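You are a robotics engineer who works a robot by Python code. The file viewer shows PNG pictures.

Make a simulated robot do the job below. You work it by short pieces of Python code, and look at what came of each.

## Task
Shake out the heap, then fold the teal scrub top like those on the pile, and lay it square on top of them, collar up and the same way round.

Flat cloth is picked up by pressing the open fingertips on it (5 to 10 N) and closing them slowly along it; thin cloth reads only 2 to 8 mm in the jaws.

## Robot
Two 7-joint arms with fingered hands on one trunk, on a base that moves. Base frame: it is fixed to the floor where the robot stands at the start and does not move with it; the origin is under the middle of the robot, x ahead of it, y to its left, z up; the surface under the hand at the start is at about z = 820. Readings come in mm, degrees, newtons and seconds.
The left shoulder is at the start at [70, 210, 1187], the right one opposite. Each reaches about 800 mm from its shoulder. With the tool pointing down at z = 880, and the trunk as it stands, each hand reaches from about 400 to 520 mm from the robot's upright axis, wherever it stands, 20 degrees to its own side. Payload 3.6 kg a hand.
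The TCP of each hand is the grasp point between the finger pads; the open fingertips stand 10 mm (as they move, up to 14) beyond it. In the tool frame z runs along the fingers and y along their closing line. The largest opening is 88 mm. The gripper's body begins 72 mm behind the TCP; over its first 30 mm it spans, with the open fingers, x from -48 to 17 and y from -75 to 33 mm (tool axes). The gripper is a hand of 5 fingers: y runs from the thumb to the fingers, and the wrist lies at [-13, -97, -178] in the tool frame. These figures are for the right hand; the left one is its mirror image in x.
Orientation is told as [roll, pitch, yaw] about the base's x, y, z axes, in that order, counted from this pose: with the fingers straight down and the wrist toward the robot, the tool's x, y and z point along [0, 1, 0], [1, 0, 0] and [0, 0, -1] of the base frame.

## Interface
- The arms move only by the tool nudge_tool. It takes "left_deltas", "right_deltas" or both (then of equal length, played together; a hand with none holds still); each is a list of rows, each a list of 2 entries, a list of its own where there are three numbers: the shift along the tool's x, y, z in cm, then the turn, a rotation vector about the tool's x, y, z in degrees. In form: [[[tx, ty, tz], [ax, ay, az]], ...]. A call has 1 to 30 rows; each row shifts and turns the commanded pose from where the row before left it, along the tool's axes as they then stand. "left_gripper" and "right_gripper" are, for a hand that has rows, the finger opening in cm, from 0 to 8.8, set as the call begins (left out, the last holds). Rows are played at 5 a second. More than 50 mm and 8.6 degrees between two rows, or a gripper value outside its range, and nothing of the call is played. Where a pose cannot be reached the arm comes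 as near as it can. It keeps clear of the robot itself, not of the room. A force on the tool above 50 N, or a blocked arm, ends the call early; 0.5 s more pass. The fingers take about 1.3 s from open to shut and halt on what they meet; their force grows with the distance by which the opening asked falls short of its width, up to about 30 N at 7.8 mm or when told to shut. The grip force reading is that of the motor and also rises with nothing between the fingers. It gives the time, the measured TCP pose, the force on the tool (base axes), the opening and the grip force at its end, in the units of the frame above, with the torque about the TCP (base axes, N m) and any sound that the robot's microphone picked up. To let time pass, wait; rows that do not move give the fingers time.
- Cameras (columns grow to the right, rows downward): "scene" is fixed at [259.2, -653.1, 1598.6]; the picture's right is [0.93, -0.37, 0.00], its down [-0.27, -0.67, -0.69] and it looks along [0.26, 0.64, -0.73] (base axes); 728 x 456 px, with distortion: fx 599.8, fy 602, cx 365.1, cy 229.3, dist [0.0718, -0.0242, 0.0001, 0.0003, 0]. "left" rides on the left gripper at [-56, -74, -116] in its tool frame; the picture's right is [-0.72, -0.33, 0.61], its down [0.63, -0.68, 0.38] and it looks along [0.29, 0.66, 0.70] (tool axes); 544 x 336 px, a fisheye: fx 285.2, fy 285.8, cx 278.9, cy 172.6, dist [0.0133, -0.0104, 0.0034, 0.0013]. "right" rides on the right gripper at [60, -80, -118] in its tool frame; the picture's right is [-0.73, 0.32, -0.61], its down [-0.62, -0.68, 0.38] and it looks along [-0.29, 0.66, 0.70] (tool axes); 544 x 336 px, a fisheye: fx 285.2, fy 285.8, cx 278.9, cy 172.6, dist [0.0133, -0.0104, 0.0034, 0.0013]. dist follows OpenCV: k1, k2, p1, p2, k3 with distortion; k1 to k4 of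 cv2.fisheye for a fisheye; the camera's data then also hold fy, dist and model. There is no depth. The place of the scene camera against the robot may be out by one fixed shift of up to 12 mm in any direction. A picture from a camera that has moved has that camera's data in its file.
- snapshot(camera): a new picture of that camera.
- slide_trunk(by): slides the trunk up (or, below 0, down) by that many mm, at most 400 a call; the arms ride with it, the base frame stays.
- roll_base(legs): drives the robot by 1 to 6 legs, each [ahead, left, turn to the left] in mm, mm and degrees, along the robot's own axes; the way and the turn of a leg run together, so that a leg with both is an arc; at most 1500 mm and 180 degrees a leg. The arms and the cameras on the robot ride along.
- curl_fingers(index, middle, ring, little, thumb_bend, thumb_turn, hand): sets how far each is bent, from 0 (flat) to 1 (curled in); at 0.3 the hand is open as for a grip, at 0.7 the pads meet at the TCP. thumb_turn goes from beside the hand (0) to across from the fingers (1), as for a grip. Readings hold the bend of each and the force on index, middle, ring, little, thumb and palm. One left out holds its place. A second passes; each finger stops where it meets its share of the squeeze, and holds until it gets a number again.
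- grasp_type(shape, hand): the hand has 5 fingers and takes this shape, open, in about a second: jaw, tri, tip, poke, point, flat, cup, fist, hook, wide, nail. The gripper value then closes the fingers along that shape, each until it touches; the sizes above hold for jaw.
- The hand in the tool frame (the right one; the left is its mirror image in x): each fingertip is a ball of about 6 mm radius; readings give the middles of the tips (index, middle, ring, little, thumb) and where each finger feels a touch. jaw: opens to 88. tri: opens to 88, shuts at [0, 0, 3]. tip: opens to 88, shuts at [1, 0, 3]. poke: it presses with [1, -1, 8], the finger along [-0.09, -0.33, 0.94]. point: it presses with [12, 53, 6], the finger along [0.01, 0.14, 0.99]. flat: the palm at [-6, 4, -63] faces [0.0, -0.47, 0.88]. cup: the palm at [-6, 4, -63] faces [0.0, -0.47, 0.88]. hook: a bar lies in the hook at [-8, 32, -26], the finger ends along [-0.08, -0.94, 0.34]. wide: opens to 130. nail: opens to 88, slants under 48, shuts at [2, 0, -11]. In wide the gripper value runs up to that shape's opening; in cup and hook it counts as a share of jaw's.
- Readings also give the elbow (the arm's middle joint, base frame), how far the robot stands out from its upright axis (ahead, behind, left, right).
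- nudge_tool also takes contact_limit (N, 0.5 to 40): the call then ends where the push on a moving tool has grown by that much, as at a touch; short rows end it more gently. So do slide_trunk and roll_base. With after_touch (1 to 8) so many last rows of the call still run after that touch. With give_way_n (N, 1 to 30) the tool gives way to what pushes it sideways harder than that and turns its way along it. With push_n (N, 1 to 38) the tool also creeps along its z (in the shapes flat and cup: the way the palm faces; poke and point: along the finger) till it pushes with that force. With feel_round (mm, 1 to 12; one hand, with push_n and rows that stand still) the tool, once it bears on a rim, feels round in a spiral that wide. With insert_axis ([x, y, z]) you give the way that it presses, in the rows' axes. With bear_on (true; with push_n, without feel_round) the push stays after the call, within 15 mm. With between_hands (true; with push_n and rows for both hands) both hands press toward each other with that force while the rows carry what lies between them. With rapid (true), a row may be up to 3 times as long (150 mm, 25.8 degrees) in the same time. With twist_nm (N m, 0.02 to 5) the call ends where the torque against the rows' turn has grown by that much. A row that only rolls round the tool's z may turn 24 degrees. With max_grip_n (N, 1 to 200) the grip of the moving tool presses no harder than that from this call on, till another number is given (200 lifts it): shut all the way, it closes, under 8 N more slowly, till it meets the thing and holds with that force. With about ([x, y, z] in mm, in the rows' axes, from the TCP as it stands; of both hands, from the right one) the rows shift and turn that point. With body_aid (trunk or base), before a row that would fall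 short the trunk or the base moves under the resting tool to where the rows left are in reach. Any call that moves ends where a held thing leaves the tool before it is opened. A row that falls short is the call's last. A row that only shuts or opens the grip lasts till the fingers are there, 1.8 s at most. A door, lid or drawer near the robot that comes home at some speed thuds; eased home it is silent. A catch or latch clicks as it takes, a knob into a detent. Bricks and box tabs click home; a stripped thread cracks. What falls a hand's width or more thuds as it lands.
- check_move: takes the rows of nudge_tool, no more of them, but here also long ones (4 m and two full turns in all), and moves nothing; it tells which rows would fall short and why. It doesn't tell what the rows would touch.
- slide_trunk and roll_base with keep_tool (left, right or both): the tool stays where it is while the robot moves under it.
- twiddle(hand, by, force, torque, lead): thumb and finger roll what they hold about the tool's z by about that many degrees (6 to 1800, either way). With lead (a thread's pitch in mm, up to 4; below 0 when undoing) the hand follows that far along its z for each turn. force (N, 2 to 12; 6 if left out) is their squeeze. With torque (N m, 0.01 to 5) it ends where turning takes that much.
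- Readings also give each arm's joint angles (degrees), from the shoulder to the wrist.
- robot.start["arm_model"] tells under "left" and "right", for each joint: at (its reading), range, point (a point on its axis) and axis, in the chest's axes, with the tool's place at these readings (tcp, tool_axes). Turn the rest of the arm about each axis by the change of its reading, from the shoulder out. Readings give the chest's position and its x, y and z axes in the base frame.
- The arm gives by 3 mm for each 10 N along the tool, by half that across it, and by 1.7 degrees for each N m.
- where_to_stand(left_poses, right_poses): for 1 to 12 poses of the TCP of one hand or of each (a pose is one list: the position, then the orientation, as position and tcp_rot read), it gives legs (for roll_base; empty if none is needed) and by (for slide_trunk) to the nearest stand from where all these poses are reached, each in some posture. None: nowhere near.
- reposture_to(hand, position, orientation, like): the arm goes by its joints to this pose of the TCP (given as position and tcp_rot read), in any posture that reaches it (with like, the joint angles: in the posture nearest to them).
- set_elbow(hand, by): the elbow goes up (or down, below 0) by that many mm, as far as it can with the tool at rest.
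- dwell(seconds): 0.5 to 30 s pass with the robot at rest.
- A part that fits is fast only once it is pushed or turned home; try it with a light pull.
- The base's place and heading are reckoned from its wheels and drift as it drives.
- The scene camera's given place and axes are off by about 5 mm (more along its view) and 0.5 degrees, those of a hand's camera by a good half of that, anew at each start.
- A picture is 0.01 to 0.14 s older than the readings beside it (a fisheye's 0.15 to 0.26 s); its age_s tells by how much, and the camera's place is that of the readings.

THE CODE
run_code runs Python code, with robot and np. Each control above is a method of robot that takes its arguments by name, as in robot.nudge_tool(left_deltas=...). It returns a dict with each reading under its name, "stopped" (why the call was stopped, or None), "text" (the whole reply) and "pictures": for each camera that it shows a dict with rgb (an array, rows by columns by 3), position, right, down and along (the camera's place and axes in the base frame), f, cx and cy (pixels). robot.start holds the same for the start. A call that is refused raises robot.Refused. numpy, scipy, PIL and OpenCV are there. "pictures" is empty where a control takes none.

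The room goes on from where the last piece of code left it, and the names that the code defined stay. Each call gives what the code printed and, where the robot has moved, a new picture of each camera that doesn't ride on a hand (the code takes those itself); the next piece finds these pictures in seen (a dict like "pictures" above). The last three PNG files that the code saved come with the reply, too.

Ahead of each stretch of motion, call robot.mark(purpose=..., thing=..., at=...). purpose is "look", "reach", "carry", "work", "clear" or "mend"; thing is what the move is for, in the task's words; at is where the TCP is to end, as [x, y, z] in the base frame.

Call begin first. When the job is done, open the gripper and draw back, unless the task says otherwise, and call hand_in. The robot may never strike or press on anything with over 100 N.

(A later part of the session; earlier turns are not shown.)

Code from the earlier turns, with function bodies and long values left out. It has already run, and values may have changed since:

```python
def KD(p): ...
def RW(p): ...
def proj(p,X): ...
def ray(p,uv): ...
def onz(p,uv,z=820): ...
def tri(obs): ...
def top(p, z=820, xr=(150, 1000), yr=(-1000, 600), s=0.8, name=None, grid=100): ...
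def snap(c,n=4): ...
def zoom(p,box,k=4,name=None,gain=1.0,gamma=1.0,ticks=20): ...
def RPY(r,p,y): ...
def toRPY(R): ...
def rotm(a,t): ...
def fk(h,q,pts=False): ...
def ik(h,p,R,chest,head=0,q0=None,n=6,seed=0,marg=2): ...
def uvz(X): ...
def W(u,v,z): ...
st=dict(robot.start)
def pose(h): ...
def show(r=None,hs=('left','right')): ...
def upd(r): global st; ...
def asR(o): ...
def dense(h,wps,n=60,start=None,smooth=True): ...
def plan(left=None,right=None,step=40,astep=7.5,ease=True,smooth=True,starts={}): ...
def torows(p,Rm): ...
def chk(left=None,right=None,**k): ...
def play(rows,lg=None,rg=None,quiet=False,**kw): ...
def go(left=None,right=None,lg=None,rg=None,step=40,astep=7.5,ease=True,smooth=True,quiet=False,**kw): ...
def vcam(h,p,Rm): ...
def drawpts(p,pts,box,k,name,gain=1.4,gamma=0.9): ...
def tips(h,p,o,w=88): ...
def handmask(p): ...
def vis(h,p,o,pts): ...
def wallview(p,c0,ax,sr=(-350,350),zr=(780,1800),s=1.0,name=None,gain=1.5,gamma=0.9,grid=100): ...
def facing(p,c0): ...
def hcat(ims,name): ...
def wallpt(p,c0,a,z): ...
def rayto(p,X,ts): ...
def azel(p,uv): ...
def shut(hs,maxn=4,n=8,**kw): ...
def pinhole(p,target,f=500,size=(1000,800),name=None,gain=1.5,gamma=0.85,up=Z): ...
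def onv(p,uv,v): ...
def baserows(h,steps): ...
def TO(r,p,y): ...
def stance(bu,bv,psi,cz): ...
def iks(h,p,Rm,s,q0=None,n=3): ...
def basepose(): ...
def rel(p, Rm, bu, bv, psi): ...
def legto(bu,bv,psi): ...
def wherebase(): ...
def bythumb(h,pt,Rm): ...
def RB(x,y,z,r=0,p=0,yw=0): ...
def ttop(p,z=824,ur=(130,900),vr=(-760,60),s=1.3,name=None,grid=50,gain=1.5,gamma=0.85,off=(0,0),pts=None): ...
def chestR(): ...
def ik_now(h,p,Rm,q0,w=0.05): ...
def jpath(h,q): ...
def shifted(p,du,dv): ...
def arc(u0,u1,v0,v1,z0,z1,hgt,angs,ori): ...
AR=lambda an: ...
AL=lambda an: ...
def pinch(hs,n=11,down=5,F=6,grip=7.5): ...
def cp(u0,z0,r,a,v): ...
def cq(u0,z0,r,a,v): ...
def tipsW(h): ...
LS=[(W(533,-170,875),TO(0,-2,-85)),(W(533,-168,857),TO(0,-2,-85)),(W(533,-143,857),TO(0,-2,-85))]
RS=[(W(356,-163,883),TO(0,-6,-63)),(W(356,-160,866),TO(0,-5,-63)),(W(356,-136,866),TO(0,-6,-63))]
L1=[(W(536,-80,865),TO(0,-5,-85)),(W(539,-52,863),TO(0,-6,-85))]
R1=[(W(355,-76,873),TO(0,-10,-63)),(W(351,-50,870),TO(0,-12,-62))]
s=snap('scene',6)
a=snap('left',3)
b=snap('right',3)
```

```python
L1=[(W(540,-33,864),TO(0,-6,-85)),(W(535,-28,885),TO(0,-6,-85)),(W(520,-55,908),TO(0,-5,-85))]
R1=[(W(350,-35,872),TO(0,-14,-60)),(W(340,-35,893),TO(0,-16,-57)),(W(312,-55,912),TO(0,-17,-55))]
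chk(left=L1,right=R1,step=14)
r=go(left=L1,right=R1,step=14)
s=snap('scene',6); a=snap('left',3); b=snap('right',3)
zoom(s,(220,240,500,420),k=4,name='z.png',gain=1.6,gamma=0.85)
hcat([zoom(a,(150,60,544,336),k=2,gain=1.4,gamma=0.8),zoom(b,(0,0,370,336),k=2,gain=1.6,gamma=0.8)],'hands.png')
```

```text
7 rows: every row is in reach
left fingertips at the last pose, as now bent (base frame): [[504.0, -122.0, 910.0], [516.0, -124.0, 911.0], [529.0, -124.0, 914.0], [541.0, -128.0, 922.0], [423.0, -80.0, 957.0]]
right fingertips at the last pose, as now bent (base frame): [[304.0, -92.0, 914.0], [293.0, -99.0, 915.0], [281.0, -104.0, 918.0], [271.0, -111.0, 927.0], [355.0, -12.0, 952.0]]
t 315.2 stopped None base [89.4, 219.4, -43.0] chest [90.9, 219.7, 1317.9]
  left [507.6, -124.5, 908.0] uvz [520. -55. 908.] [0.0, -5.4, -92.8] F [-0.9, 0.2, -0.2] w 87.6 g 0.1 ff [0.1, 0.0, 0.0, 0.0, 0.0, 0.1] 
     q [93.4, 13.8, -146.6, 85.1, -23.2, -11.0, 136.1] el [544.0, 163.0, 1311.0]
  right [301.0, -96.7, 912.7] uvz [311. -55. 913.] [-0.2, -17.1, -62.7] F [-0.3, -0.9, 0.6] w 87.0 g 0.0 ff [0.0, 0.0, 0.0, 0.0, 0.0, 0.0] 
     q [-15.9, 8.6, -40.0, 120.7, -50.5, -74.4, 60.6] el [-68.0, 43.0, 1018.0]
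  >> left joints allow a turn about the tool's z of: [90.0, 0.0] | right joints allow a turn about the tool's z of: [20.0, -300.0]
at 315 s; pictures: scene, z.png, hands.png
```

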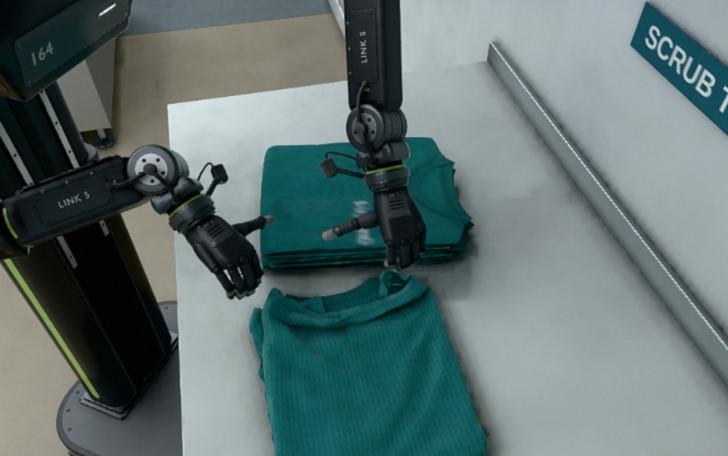

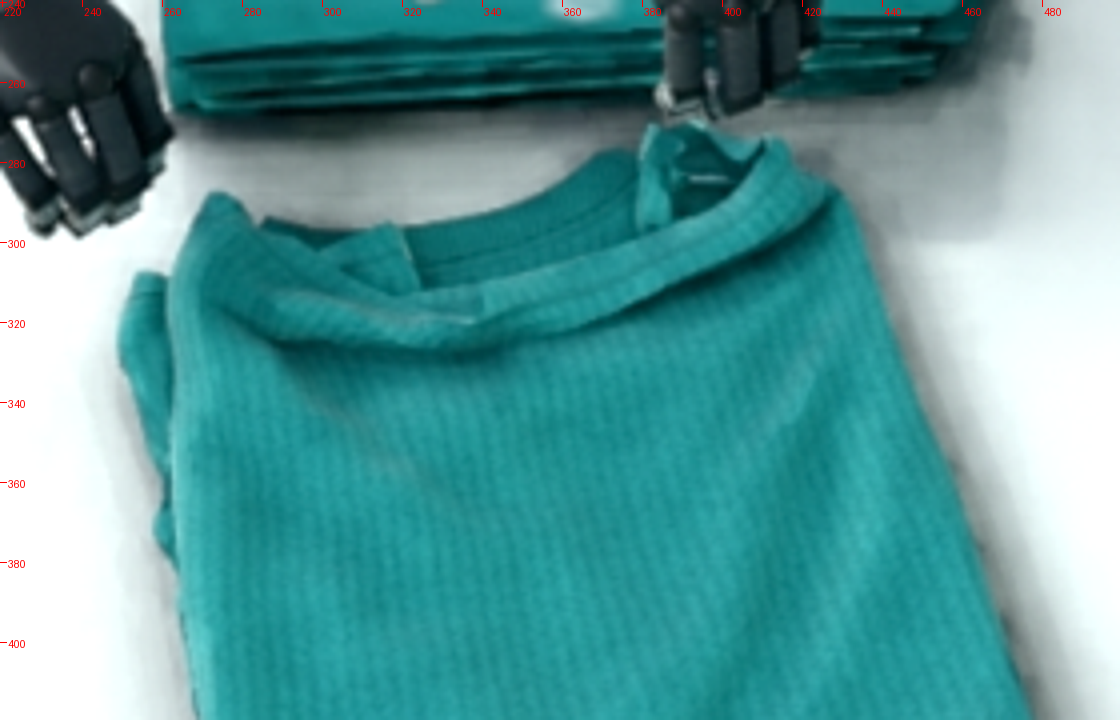

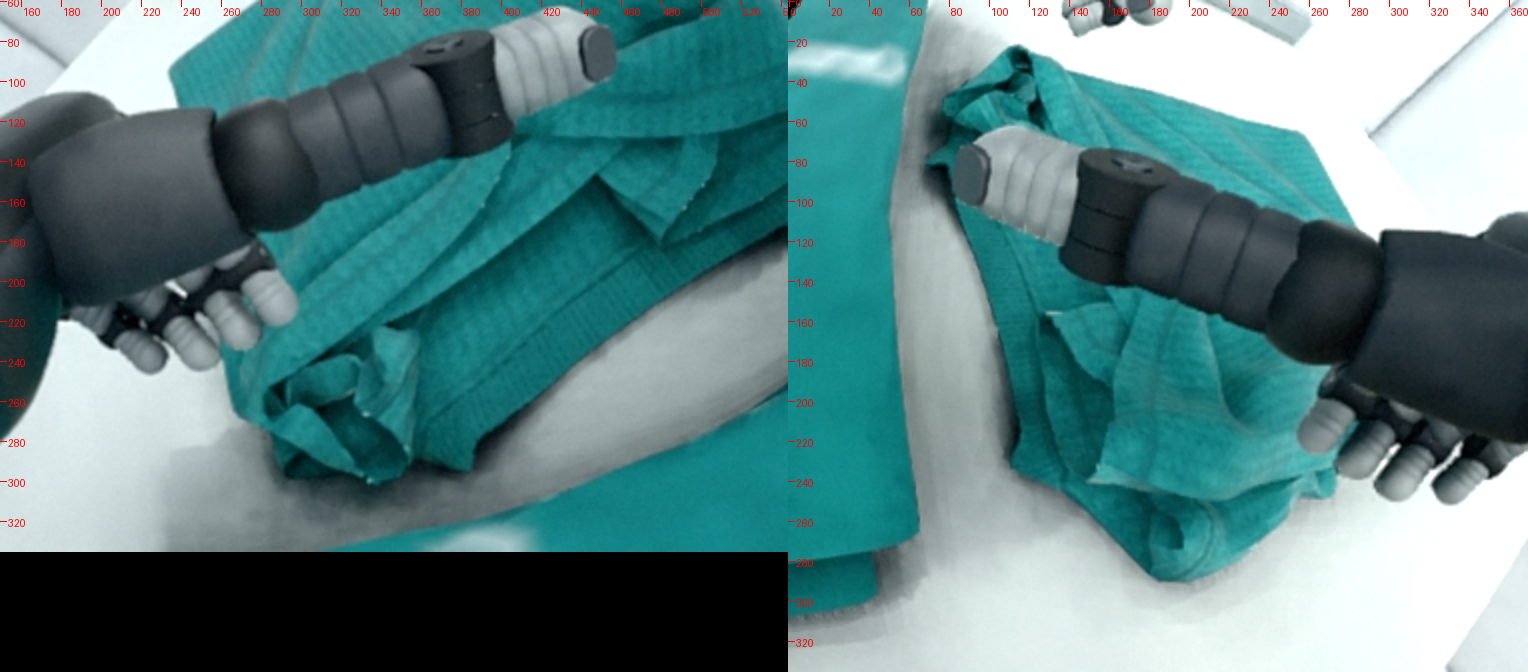

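```python
L1=[(W(480,-105,900),TO(0,-4,-80)),(W(452,-128,878),TO(0,-2,-78)),(W(450,-124,856),TO(0,-2,-78)),(W(450,-100,856),TO(0,-2,-78)),(W(450,-70,856),TO(0,-3,-78)),(W(450,-42,852),TO(0,-4,-78)),(W(451,-30,856),TO(0,-4,-78)),(W(460,-28,885),TO(0,-5,-78))]
R1=[(W(312,-58,913),TO(0,-17,-55))]*len(L1)
chk(left=L1,step=16)
```

```text
18 rows: every row is in reach
left fingertips at the last pose, as now bent (base frame): [[448.0, -87.0, 887.0], [461.0, -87.0, 888.0], [474.0, -86.0, 891.0], [486.0, -88.0, 900.0], [363.0, -56.0, 935.0]]
at 315 s; pictures: scene
```

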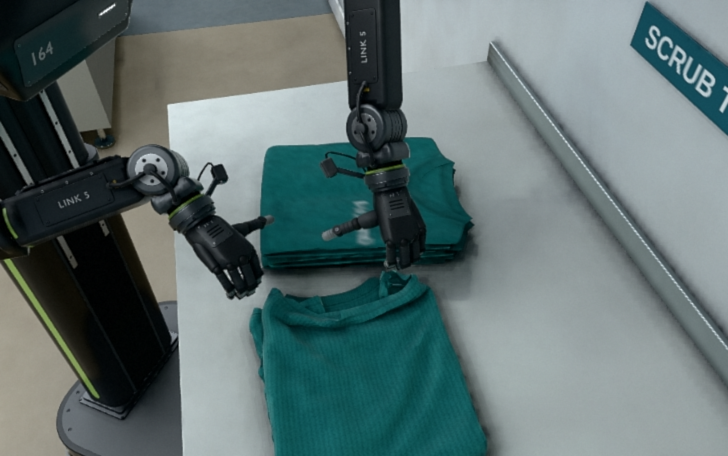

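```python
L1=[(W(480,-105,900),TO(0,-4,-80)),(W(452,-124,880),TO(0,-2,-78)),(W(450,-119,860),TO(0,-2,-78))]
R1=[(W(312,-58,913),TO(0,-17,-55))]
r=go(left=L1,right=R1,step=22,rg=6.0,max_grip_n=200,quiet=True)
L2=[(W(450,-98,858),TO(0,-2,-78)),(W(450,-70,856),TO(0,-3,-78)),(W(450,-42,851),TO(0,-4,-78)),(W(451,-28,853),TO(0,-4,-78)),(W(458,-24,890),TO(0,-5,-78))]
r=go(left=L2,step=12)
s=snap('scene',6); a=snap('left',3); b=snap('right',3)
zoom(s,(220,240,500,420),k=4,name='z.png',gain=1.6,gamma=0.85)
hcat([zoom(a,(150,0,544,336),k=2,gain=1.4,gamma=0.8),zoom(b,(0,0,370,336),k=2,gain=1.6,gamma=0.8)],'hands.png')
```

```text
t 319.9 stopped None base [89.4, 219.4, -43.0] chest [90.7, 220.0, 1319.2]
  left [451.3, -85.0, 889.3] uvz [459. -24. 889.] [-0.4, -5.1, -85.6] F [-1.0, 0.0, 0.1] w 87.6 g 0.1 ff [0.0, 0.0, 0.0, 0.1, 0.1, 0.0] 
     q [80.3, 25.5, -128.8, 99.3, 9.2, -30.3, 90.8] el [564.0, 219.0, 1253.0]
  >> left joints allow a turn about the tool's z of: [330.0, -140.0]
at 320 s; pictures: scene, z.png, hands.png
```

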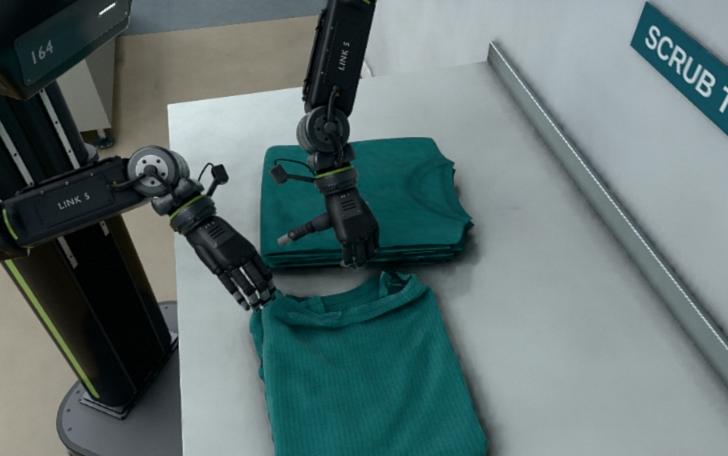

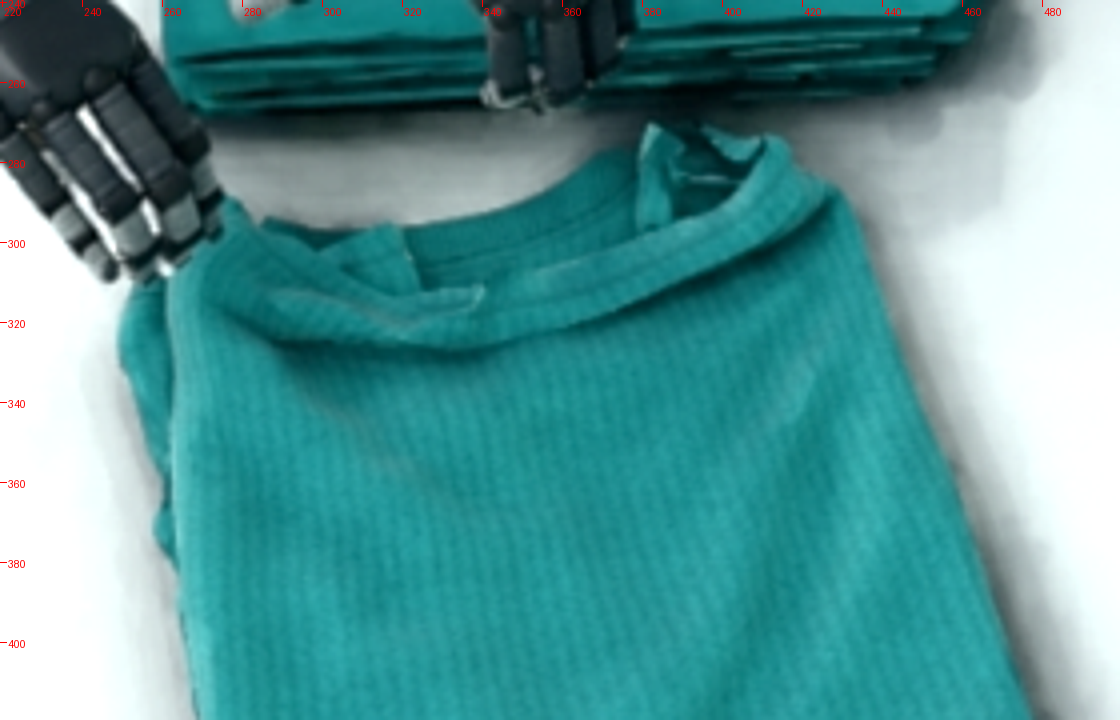

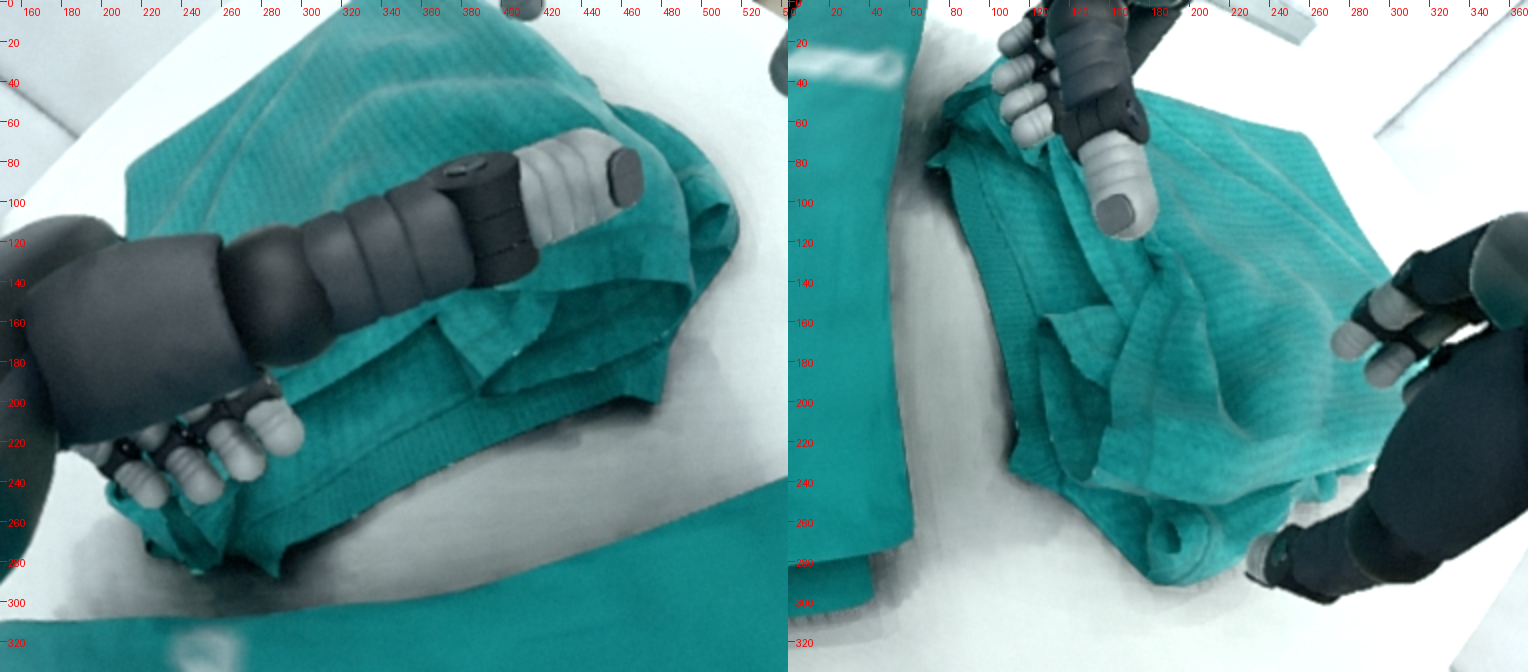

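```python
ss=shifted(s,-2,1)
zoom(b,(60,20,280,310),k=4,name='r.png',gain=1.8,gamma=0.9,ticks=10)
zoom(s,(240,260,450,350),k=6,name='z.png',gain=1.7,gamma=0.9,ticks=10)
for nm,o in [('kink',[(ss,(339,312)),(b,(184,130))]),('near flap corner',[(ss,(317,295)),(b,(128,156))]),('near flap corner L',[(ss,(317,295)),(a,(391,197))]),('near hem corner',[(ss,(273,288)),(b,(152,238))]),('near hem corner LR',[(a,(496,142)),(b,(152,238))]),
   ('near collar tip',[(ss,(286,294)),(b,(111,234)),(a,(478,201))]),('far collar tip',[(ss,(374,277)),(b,(69,82)),(a,(288,288))]),('near shoulder',[(ss,(255,308)),(b,(190,290)),(a,(518,112))]),('far flap',[(ss,(383,270)),(a,(247,287))])]:
    t=tri(o); print('  ',nm,np.round(uvz(t[0])),np.round(t[1],1))
```

```text
kink [431. -89. 859.] [2.9 2.9]
   near flap corner [411. -36. 845.] [2.2 2.2]
   near flap corner L [407. -36. 843.] [1.7 1.7]
   near hem corner [344. -19. 860.] [0.3 0.3]
   near hem corner LR [340. -14. 872.] [2.4 2.4]
   near collar tip [361. -10. 830.] [2.1 2.7 3.8]
   far collar tip [508. -10. 828.] [0.9 3.4 3.5]
   near shoulder [309. -38. 846.] [3.1 2.5 3. ]
   far flap [523. -15. 849.] [2.3 2.3]
at 320 s; pictures: r.png, z.png
```

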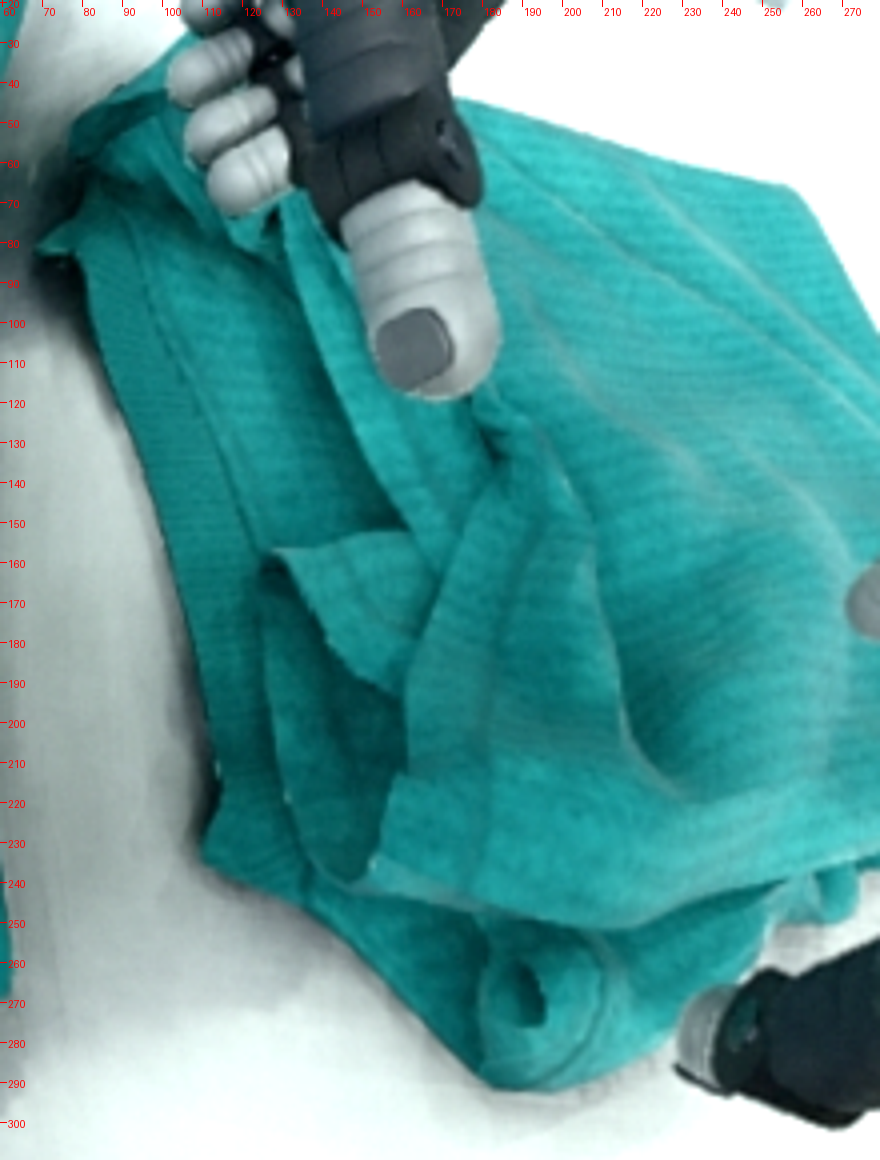

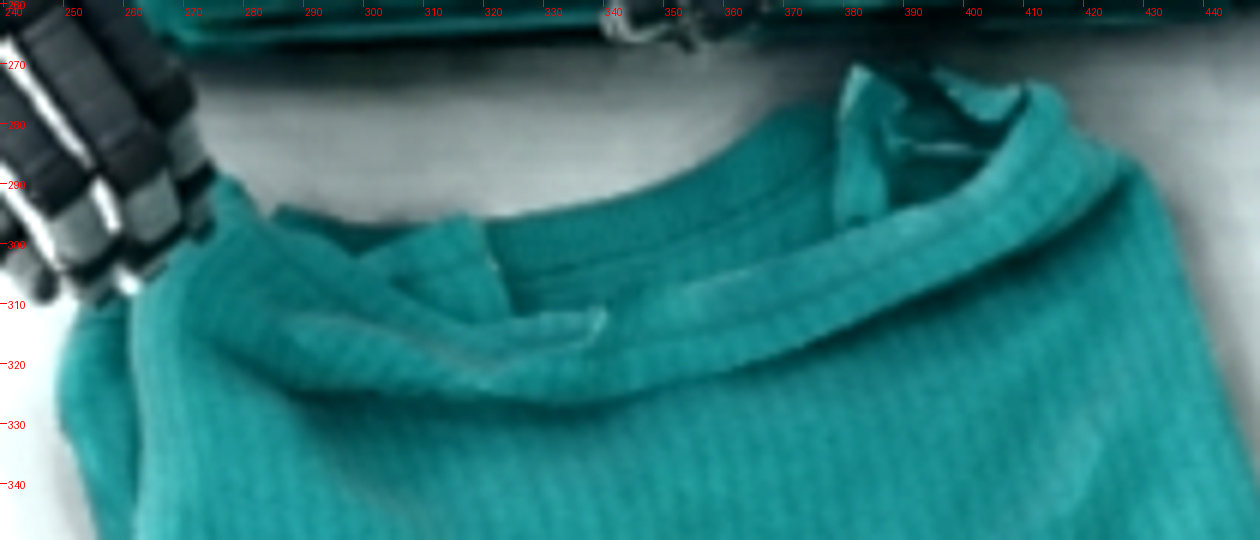

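```python
L2=[(W(466,-70,892),TO(0,-4,-78)),(W(468,-112,875),TO(0,-2,-78)),(W(468,-116,848),TO(0,-2,-78)),(W(468,-98,845),TO(0,-2,-78)),(W(469,-70,844),TO(0,-3,-78)),(W(470,-45,841),TO(0,-4,-78)),(W(471,-26,843),TO(0,-4,-78))]
L3=[(W(474,-22,865),TO(0,-5,-78)),(W(505,-30,900),TO(0,-5,-81))]
chk(left=L2+L3,step=14)
r=go(left=L2+L3,step=14)
s=snap('scene',6); a=snap('left',3); b=snap('right',3)
zoom(s,(220,240,500,420),k=4,name='z.png',gain=1.6,gamma=0.85)
hcat([zoom(a,(150,0,544,336),k=2,gain=1.4,gamma=0.8),zoom(b,(0,0,370,336),k=2,gain=1.6,gamma=0.8)],'hands.png')
```

```text
22 rows: every row is in reach
left fingertips at the last pose, as now bent (base frame): [[493.0, -96.0, 901.0], [506.0, -96.0, 902.0], [519.0, -96.0, 906.0], [531.0, -98.0, 914.0], [410.0, -59.0, 949.0]]
t 325.3 stopped None base [89.4, 219.4, -43.0] chest [90.9, 220.1, 1319.8]
  left [496.6, -97.3, 899.5] uvz [505. -30. 900.] [0.3, -5.1, -88.5] F [-0.8, -0.2, 0.0] w 87.6 g 0.3 ff [0.1, 0.0, 0.0, 0.1, 0.1, 0.0] 
     q [77.7, 29.8, -120.9, 92.3, 25.9, -22.1, 65.7] el [569.0, 240.0, 1246.0]
  >> left joints allow a turn about the tool's z of: [110.0, -160.0]
at 325 s; pictures: scene, z.png, hands.png
```

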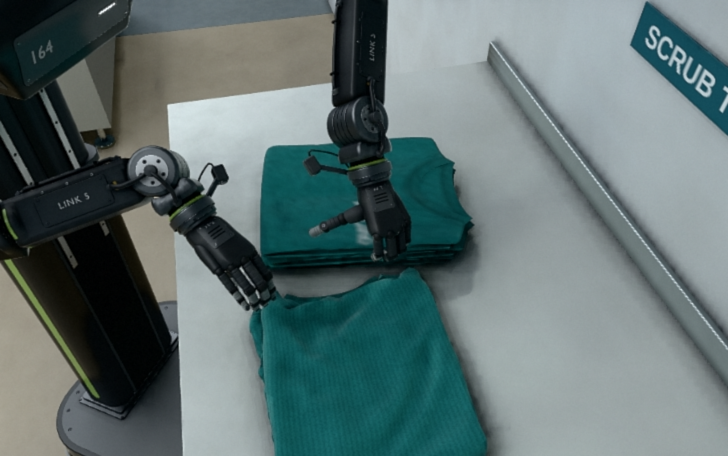

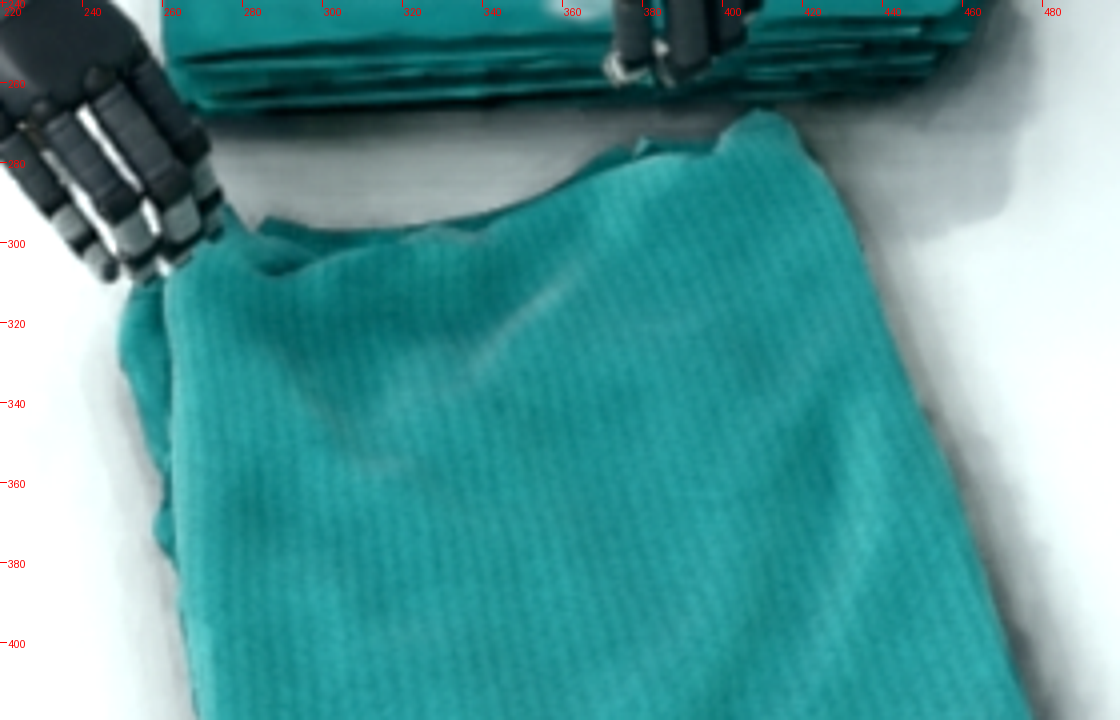

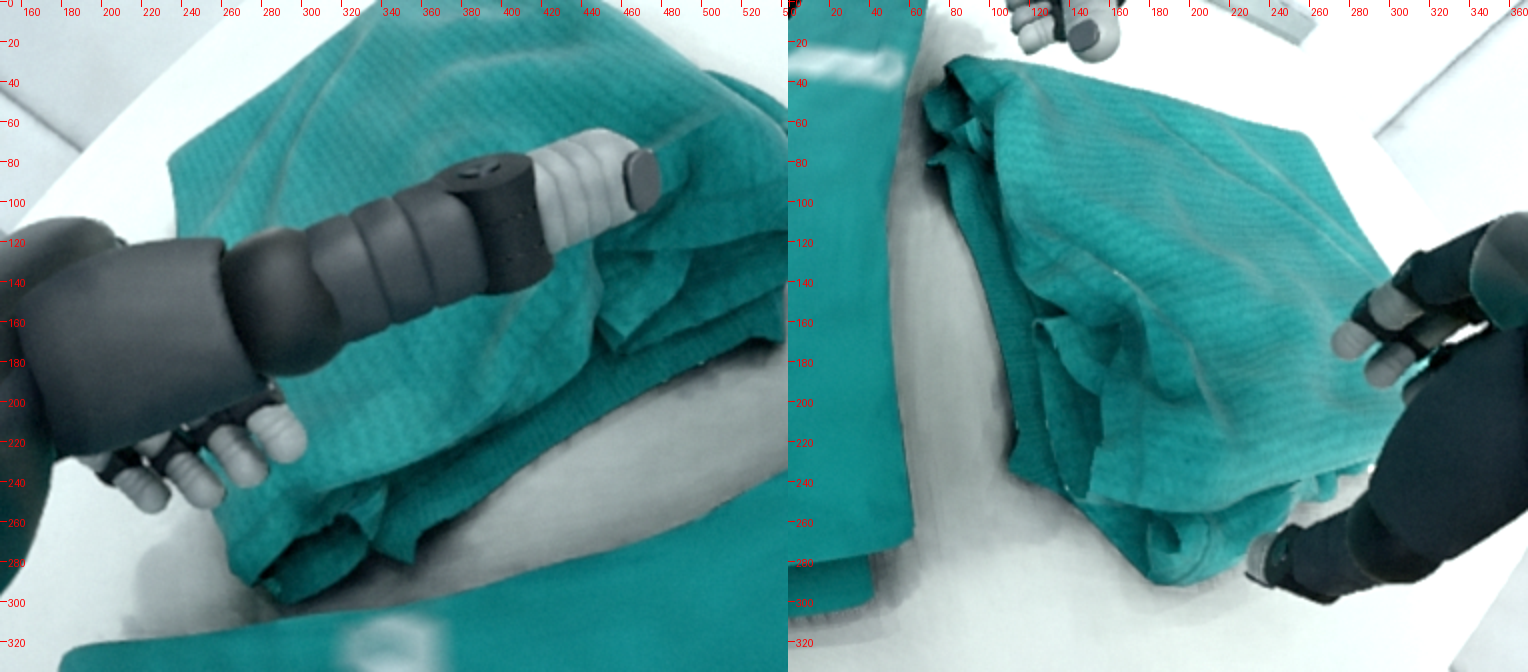

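```python
ql=np.array(st['left_joint angles']); qr=np.array(st['right_joint angles'])
for bv in (30,0,-30):
    s0=stance(60,bv,-35.3,1319); print('bv',bv)
    print('  L',iks('left',W(552,-332,833),TO(0,0,-85),s0,q0=ql))
    for yw in (-70,-80):
        print('  R',yw,iks('right',W(340,-335,833),TO(0,0,yw),s0,q0=qr))
    print('  lift L',iks('left',W(552,-230,1240),TO(0,-55,-70),s0,q0=ql)); print('  lift R',iks('right',W(340,-230,1240),TO(0,-55,-45),s0,q0=qr))
    print('  lift2 L',iks('left',W(552,-300,1240),TO(0,-55,-70),s0,q0=ql)); print('  lift2 R',iks('right',W(340,-300,1240),TO(0,-55,-45),s0,q0=qr))
```

```text
bv 30
  L e0 q[58, -1, -93, 27, 99, -27, -35] el[432, -13, 1157] wr[557, 70, -308]
  R -70 e0 q[-5, -6, -15, 98, -36, -71, 52] el[20, -147, 1014] wr[352, -92, -308]
  R -80 e0 q[-4, -11, -13, 95, -43, -74, 60] el[39, -130, 1019] wr[361, -78, -308]
  lift L e0 q[55, 53, -61, 125, -2, -31, 72] el[515, 251, 1214] wr[393, 196, -56]
  lift R e24 q[-8, -14, -56, 142, -81, -65, 27] el[29, -86, 1028] wr[188, 1, -65]
  lift2 L e0 q[66, 42, -71, 113, -6, -34, 77] el[531, 181, 1225] wr[433, 139, -56]
  lift2 R e38 q[-11, -21, -37, 142, -66, -49, 18] el[44, -60, 1040] wr[242, -45, -72]
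bv 0
  L e0 q[62, 9, -103, 45, 94, -22, -19] el[469, -3, 1168] wr[539, 95, -308]
  R -70 e0 q[-8, -8, -18, 99, -40, -71, 55] el[15, -159, 1016] wr[335, -68, -308]
  R -80 e0 q[-7, -13, -16, 96, -46, -74, 62] el[34, -143, 1021] wr[343, -53, -308]
  lift L e0 q[49, 58, -54, 128, 1, -29, 69] el[502, 251, 1211] wr[375, 220, -56]
  lift R e14 q[-10, -14, -62, 142, -85, -67, 27] el[20, -107, 1030] wr[166, 13, -61]
  lift2 L e0 q[55, 44, -60, 119, 1, -33, 65] el[518, 177, 1197] wr[416, 163, -56]
  lift2 R e34 q[-14, -21, -45, 142, -75, -51, 22] el[30, -76, 1044] wr[219, -22, -70]
bv -30
  L e0 q[62, 17, -103, 55, 83, -21, -9] el[488, 2, 1170] wr[522, 119, -308]
  R -70 e0 q[-10, -10, -21, 100, -43, -72, 57] el[12, -172, 1019] wr[317, -43, -308]
  R -80 e0 q[-9, -15, -19, 97, -50, -75, 65] el[30, -157, 1025] wr[326, -29, -308]
  lift L e0 q[45, 65, -51, 132, -1, -26, 73] el[490, 253, 1224] wr[358, 245, -56]
  lift R e3 q[-16, -16, -67, 142, -89, -64, 27] el[2, -112, 1039] wr[144, 23, -57]
  lift2 L e0 q[56, 51, -61, 123, -1, -32, 71] el[517, 180, 1212] wr[399, 188, -56]
  lift2 R e27 q[-9, -14, -54, 142, -80, -63, 26] el[29, -144, 1029] wr[196, -4, -66]
at 325 s; pictures: none, as the robot has not moved
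```

```python
S2=(60,15,-35.3)
pl,Rl=rel(W(550,-312,915),TO(0,-6,-82),*S2); pr,Rr=rel(W(342,-312,915),TO(0,-13,-66),*S2)
print(np.round(uvz(pl)),np.round(uvz(pr)))
LL=[(pl,Rl)]; RR=[(pr,Rr)]
chk(left=LL,right=RR,step=25)
robot.mark(purpose="reach", thing="teal scrub top: corners of its fold end", at=[float(x) for x in W(550,-332,835)])
r=go(left=LL,right=RR,lg=5.0,rg=5.0,step=20,quiet=True)
r=robot.roll_base(legs=[legto(*S2)]); upd(r); show(); print(wherebase())
s=snap('scene',4); a=snap('left',3); b=snap('right',3)
i1=ttop(a,z=845,ur=(250,650),vr=(-420,-170),s=2.1,grid=25)
i2=ttop(b,z=845,ur=(250,650),vr=(-420,-170),s=2.1,grid=25)
hcat([i1,i2],'top.png')
hcat([zoom(a,(150,60,544,336),k=2,gain=1.4,gamma=0.8),zoom(b,(0,0,370,336),k=2,gain=1.5,gamma=0.8)],'hands.png')
```

```text
[549. -98. 915.] [341. -98. 915.]
5 rows: every row is in reach
left fingertips at the last pose, as now bent (base frame): [[527.0, -169.0, 917.0], [540.0, -170.0, 918.0], [553.0, -170.0, 921.0], [565.0, -172.0, 929.0], [445.0, -130.0, 964.0]]
right fingertips at the last pose, as now bent (base frame): [[339.0, -176.0, 920.0], [325.0, -178.0, 920.0], [312.0, -183.0, 923.0], [300.0, -184.0, 934.0], [315.0, -109.0, 905.0]]
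t 329.0 stopped None base [60.7, 2.4, -43.0] chest [61.5, 3.7, 1319.3]
  left [500.0, -387.2, 914.1] uvz [ 547. -317.  914.] [0.1, -5.9, -90.1] F [-1.2, -0.8, 0.6] w 50.8 g 0.1 ff [0.0, 0.1, 0.0, 0.0, 0.0, 0.1] 
     q [86.5, 13.6, -134.7, 71.9, 45.1, -5.8, 63.2] el [510.0, -54.0, 1281.0]
  right [294.9, -358.2, 914.8] uvz [ 340. -315.  915.] [0.0, -13.1, -73.8] F [-0.3, -0.7, 0.3] w 50.4 g 0.0 ff [0.1, 0.0, 0.0, 0.0, 0.0, 0.0] 
     q [-9.4, -1.7, -30.6, 113.7, -48.8, -78.5, 57.2] el [-35.0, -159.0, 1013.0]
([60.0, 11.0], -35.3)
at 329 s; pictures: scene, top.png, hands.png
```

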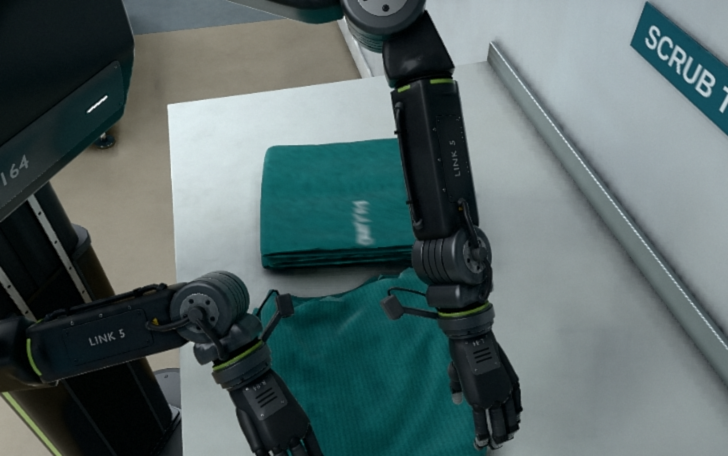

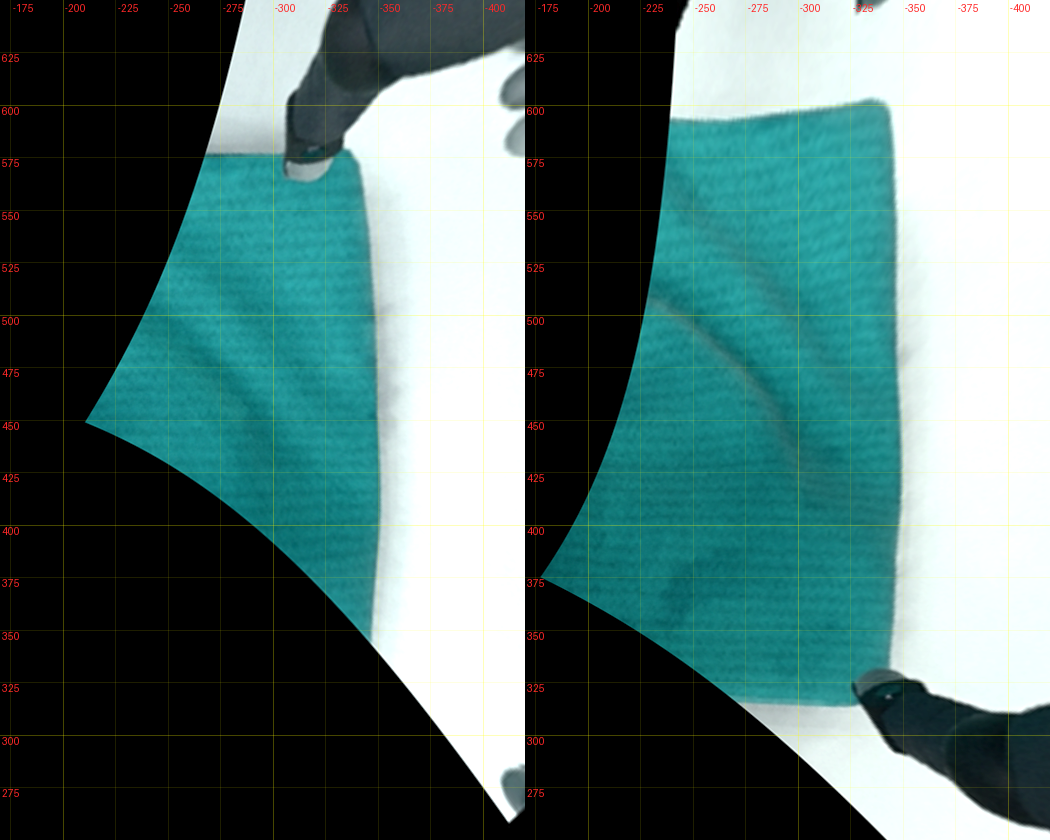

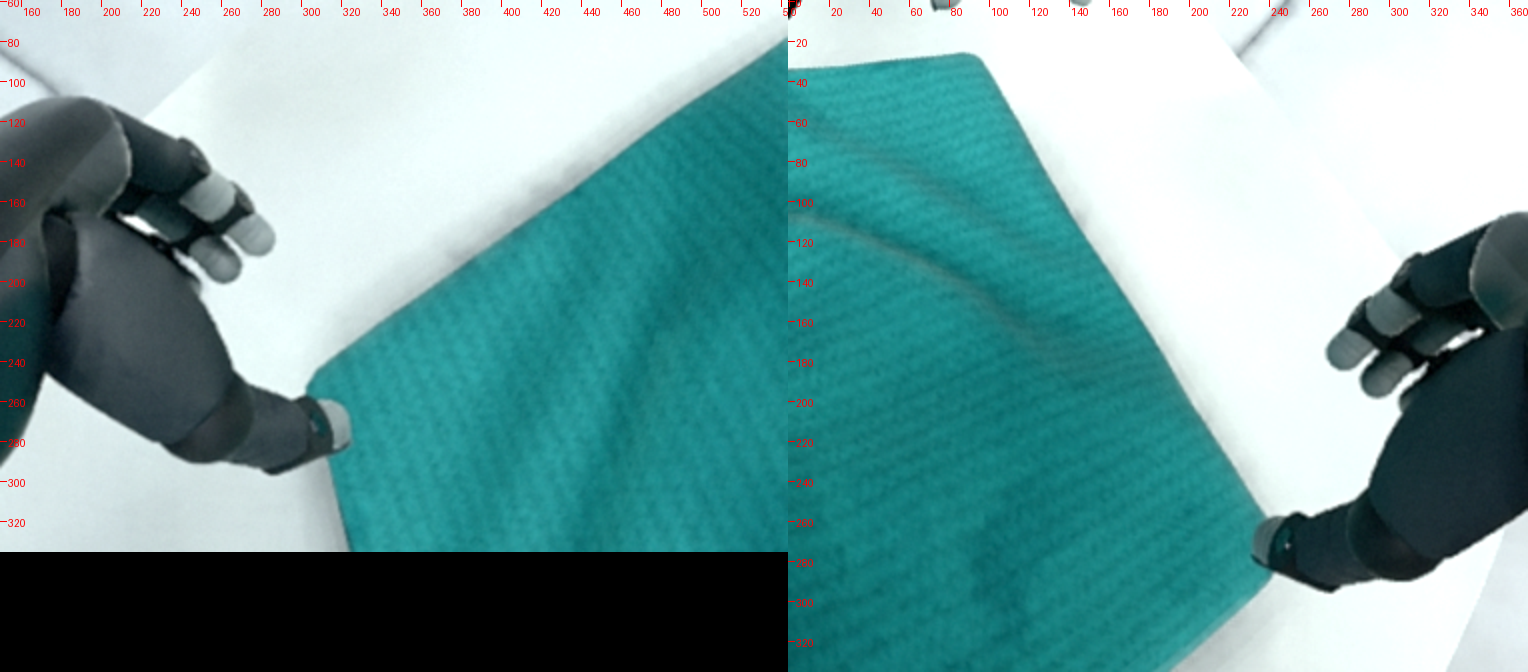

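```python
LP=[(W(546,-324,880),TO(0,-2,-85)),(W(546,-325,848),TO(0,0,-86))]
RP=[(W(340,-325,880),TO(0,-6,-69)),(W(340,-326,848),TO(0,0,-72))]
chk(left=LP+[(W(546,-325,830),TO(0,0,-86))],right=RP+[(W(340,-326,830),TO(0,0,-72))],step=20)
```

```text
6 rows: every row is in reach
left fingertips at the last pose, as now bent (base frame): [[491.0, -425.0, 827.0], [505.0, -426.0, 828.0], [519.0, -428.0, 831.0], [530.0, -429.0, 841.0], [500.0, -362.0, 828.0]]
right fingertips at the last pose, as now bent (base frame): [[304.0, -397.0, 827.0], [290.0, -400.0, 828.0], [276.0, -403.0, 831.0], [264.0, -403.0, 839.0], [287.0, -336.0, 828.0]]
at 329 s; pictures: scene
```

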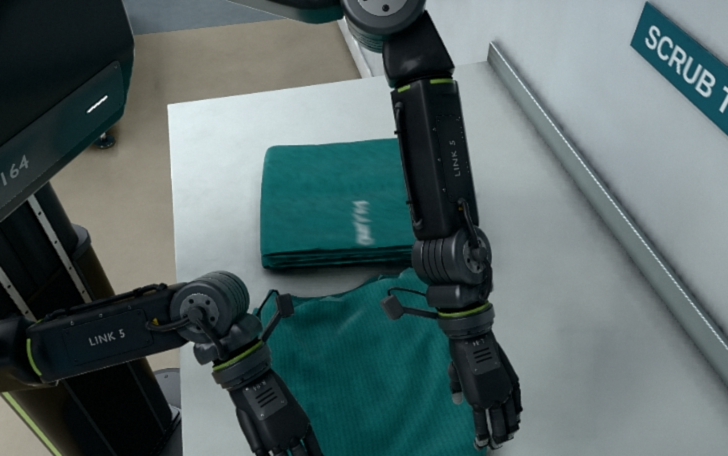

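```python
r=go(left=LP,right=RP,step=20,lg=5.4,rg=5.4)
a=snap('left',3); b=snap('right',3)
hcat([zoom(a,(180,100,460,336),k=2,gain=1.4,gamma=0.8),zoom(b,(80,100,360,336),k=2,gain=1.4,gamma=0.8)],'hands.png')
for h in ('left','right'): print(h,[np.round(uvz(x)).tolist() for x in tipsW(h)])
```

```text
t 331.2 stopped None base [60.7, 2.4, -43.0] chest [61.7, 5.2, 1319.4]
  left [498.0, -394.8, 849.0] uvz [ 546. -325.  849.] [0.0, -0.1, -93.5] F [-1.1, -0.1, 0.8] w 54.8 g 0.0 ff [0.0, 0.1, 0.0, 0.0, 0.0, 0.1] 
     q [79.1, 0.2, -147.8, 49.9, 7.4, 8.3, 109.9] el [461.0, -99.0, 1237.0]
  right [293.3, -367.1, 848.5] uvz [ 340. -324.  848.] [0.0, 0.1, -79.6] F [0.3, 0.2, -0.5] w 53.8 g 0.1 ff [0.0, 0.0, 0.0, 0.0, 0.1, 0.0] 
     q [-3.9, -0.9, -25.7, 101.9, -35.1, -80.7, 62.1] el [-17.0, -185.0, 1012.0]
  >> left joints allow a turn about the tool's z of: [20.0, 0.0] | right joints allow a turn about the tool's z of: [0.0, -270.0]
left [[545.0, -358.0, 845.0], [557.0, -357.0, 846.0], [572.0, -356.0, 849.0], [584.0, -357.0, 860.0], [544.0, -291.0, 846.0]]
right [[355.0, -354.0, 845.0], [341.0, -358.0, 845.0], [329.0, -362.0, 848.0], [316.0, -369.0, 860.0], [329.0, -292.0, 846.0]]
at 331 s; pictures: scene, hands.png
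```

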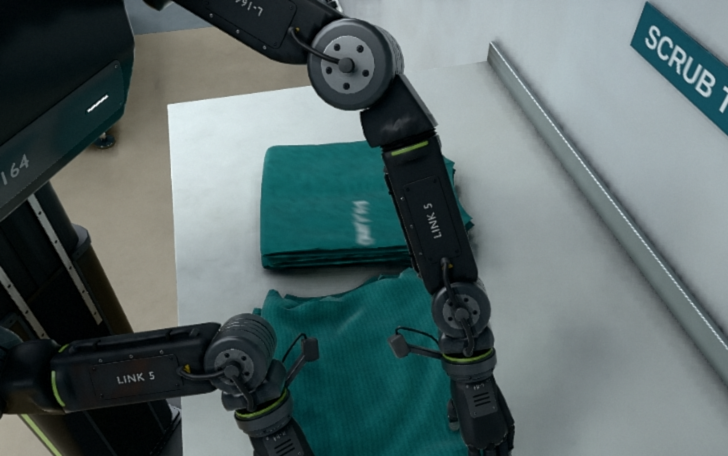

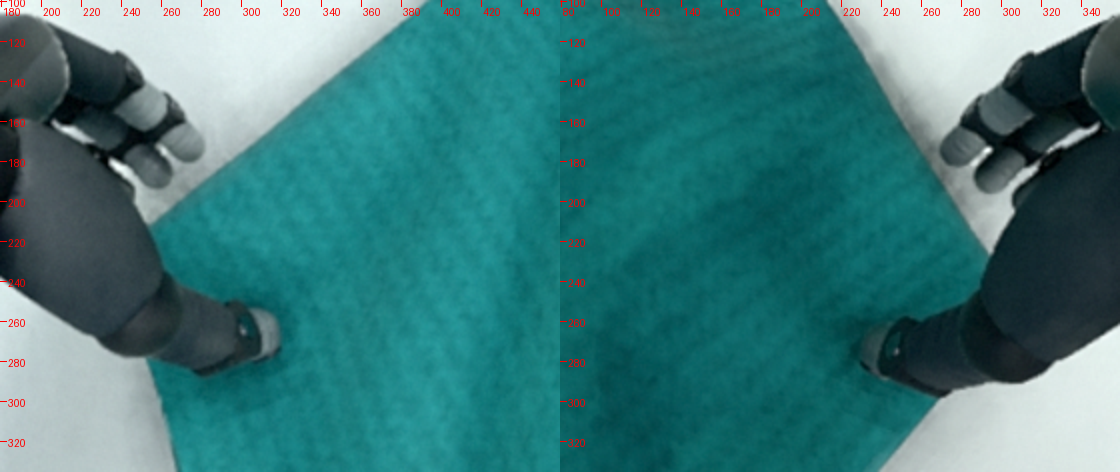

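```python
r=pinch(['left','right'],n=15)
s=snap('scene',2); a=snap('left',3); b=snap('right',3)
hcat([zoom(a,(180,100,460,336),k=2,gain=1.4,gamma=0.8),zoom(b,(80,100,360,336),k=2,gain=1.4,gamma=0.8)],'hands.png')
for h in ('left','right'): print(h,st[h+'_fingertips'])
```

```text
pressed [(837.0, [0.1, -1.2, 5.0]), (836.1, [-0.4, -0.5, 4.2])]
t 337.9 stopped None base [60.7, 2.4, -43.0] chest [60.4, 7.3, 1319.6]
  left [497.7, -393.5, 837.1] uvz [ 546. -323.  837.] [0.0, 0.0, -93.5] F [0.3, 1.6, 6.9] w 3.0 g 7.5 ff [0.0, 0.0, 0.0, 0.0, 0.1, 0.1] 
     q [75.5, 0.2, -144.8, 45.4, -3.4, 9.9, 117.3] el [456.0, -96.0, 1220.0]
  right [293.3, -366.5, 837.2] uvz [ 340. -324.  837.] [0.1, 0.3, -79.6] F [-0.3, 0.9, 6.4] w 0.0 g 7.1 ff [0.1, 0.0, 0.1, 0.1, 0.1, 0.0] 
     q [-3.8, -1.0, -25.4, 99.4, -35.0, -78.7, 63.1] el [-16.0, -185.0, 1012.0]
  >> left joints allow a turn about the tool's z of: [20.0, 0.0] | right joints allow a turn about the tool's z of: [10.0, -270.0]
left [[-3.5, -1.0, 1.8], [9.2, -1.4, 3.5], [23.3, -0.8, -0.4], [34.7, 0.3, -9.8], [-0.2, -19.9, 2.6]]
right [[6.2, 0.7, 4.2], [-7.8, -2.0, 4.7], [-24.3, -0.9, 0.7], [-36.1, -0.5, -10.5], [-0.4, -18.8, 3.0]]
at 338 s; pictures: scene, hands.png
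```

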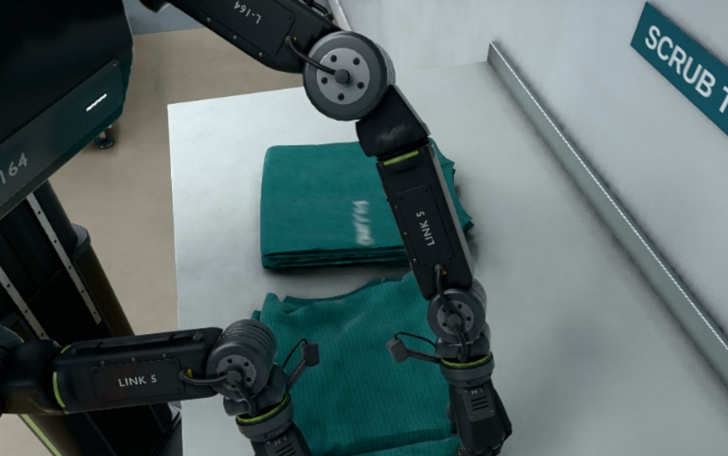

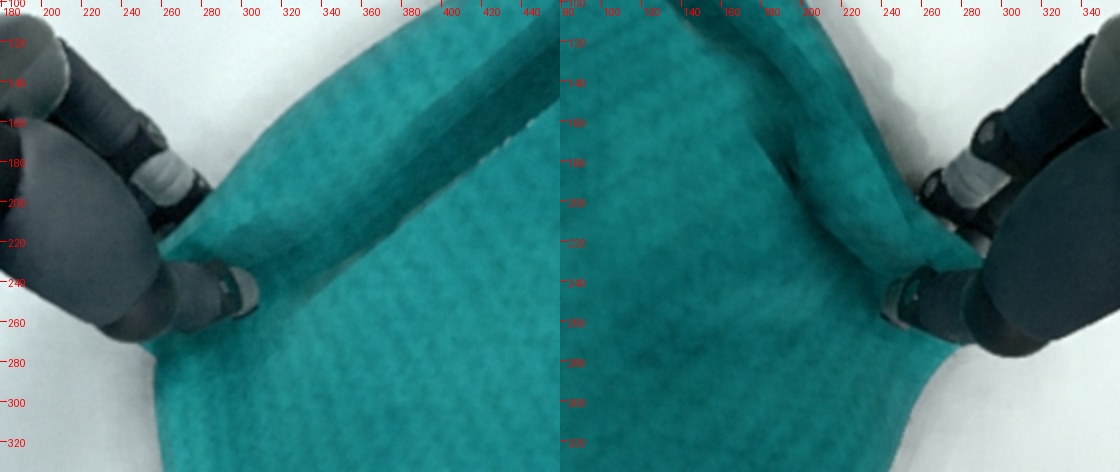

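```python
LL=[(W(546,-318,865),TO(0,-6,-85)),(W(546,-310,905),TO(0,-15,-83))]
RR=[(W(339,-319,865),TO(0,-7,-69)),(W(338,-311,905),TO(0,-16,-63))]
LL2=[(W(550,-302,965),TO(0,-26,-78)),(W(562,-300,1035),TO(0,-38,-72)),(W(580,-305,1100),TO(0,-47,-66)),(W(600,-312,1160),TO(0,-52,-62))]
RR2=[(W(342,-303,965),TO(0,-27,-54)),(W(354,-303,1035),TO(0,-38,-44)),(W(372,-312,1100),TO(0,-47,-36)),(W(392,-325,1160),TO(0,-52,-32))]
chk(left=LL+LL2,right=RR+RR2,step=25)
```

```text
15 rows: every row is in reach
left fingertips at the last pose, as now bent (base frame): [[552.0, -392.0, 1155.0], [563.0, -389.0, 1154.0], [576.0, -381.0, 1156.0], [584.0, -370.0, 1163.0], [551.0, -381.0, 1139.0]]
right fingertips at the last pose, as now bent (base frame): [[352.0, -370.0, 1156.0], [343.0, -381.0, 1154.0], [331.0, -392.0, 1156.0], [317.0, -396.0, 1164.0], [339.0, -368.0, 1141.0]]
at 338 s; pictures: scene
```

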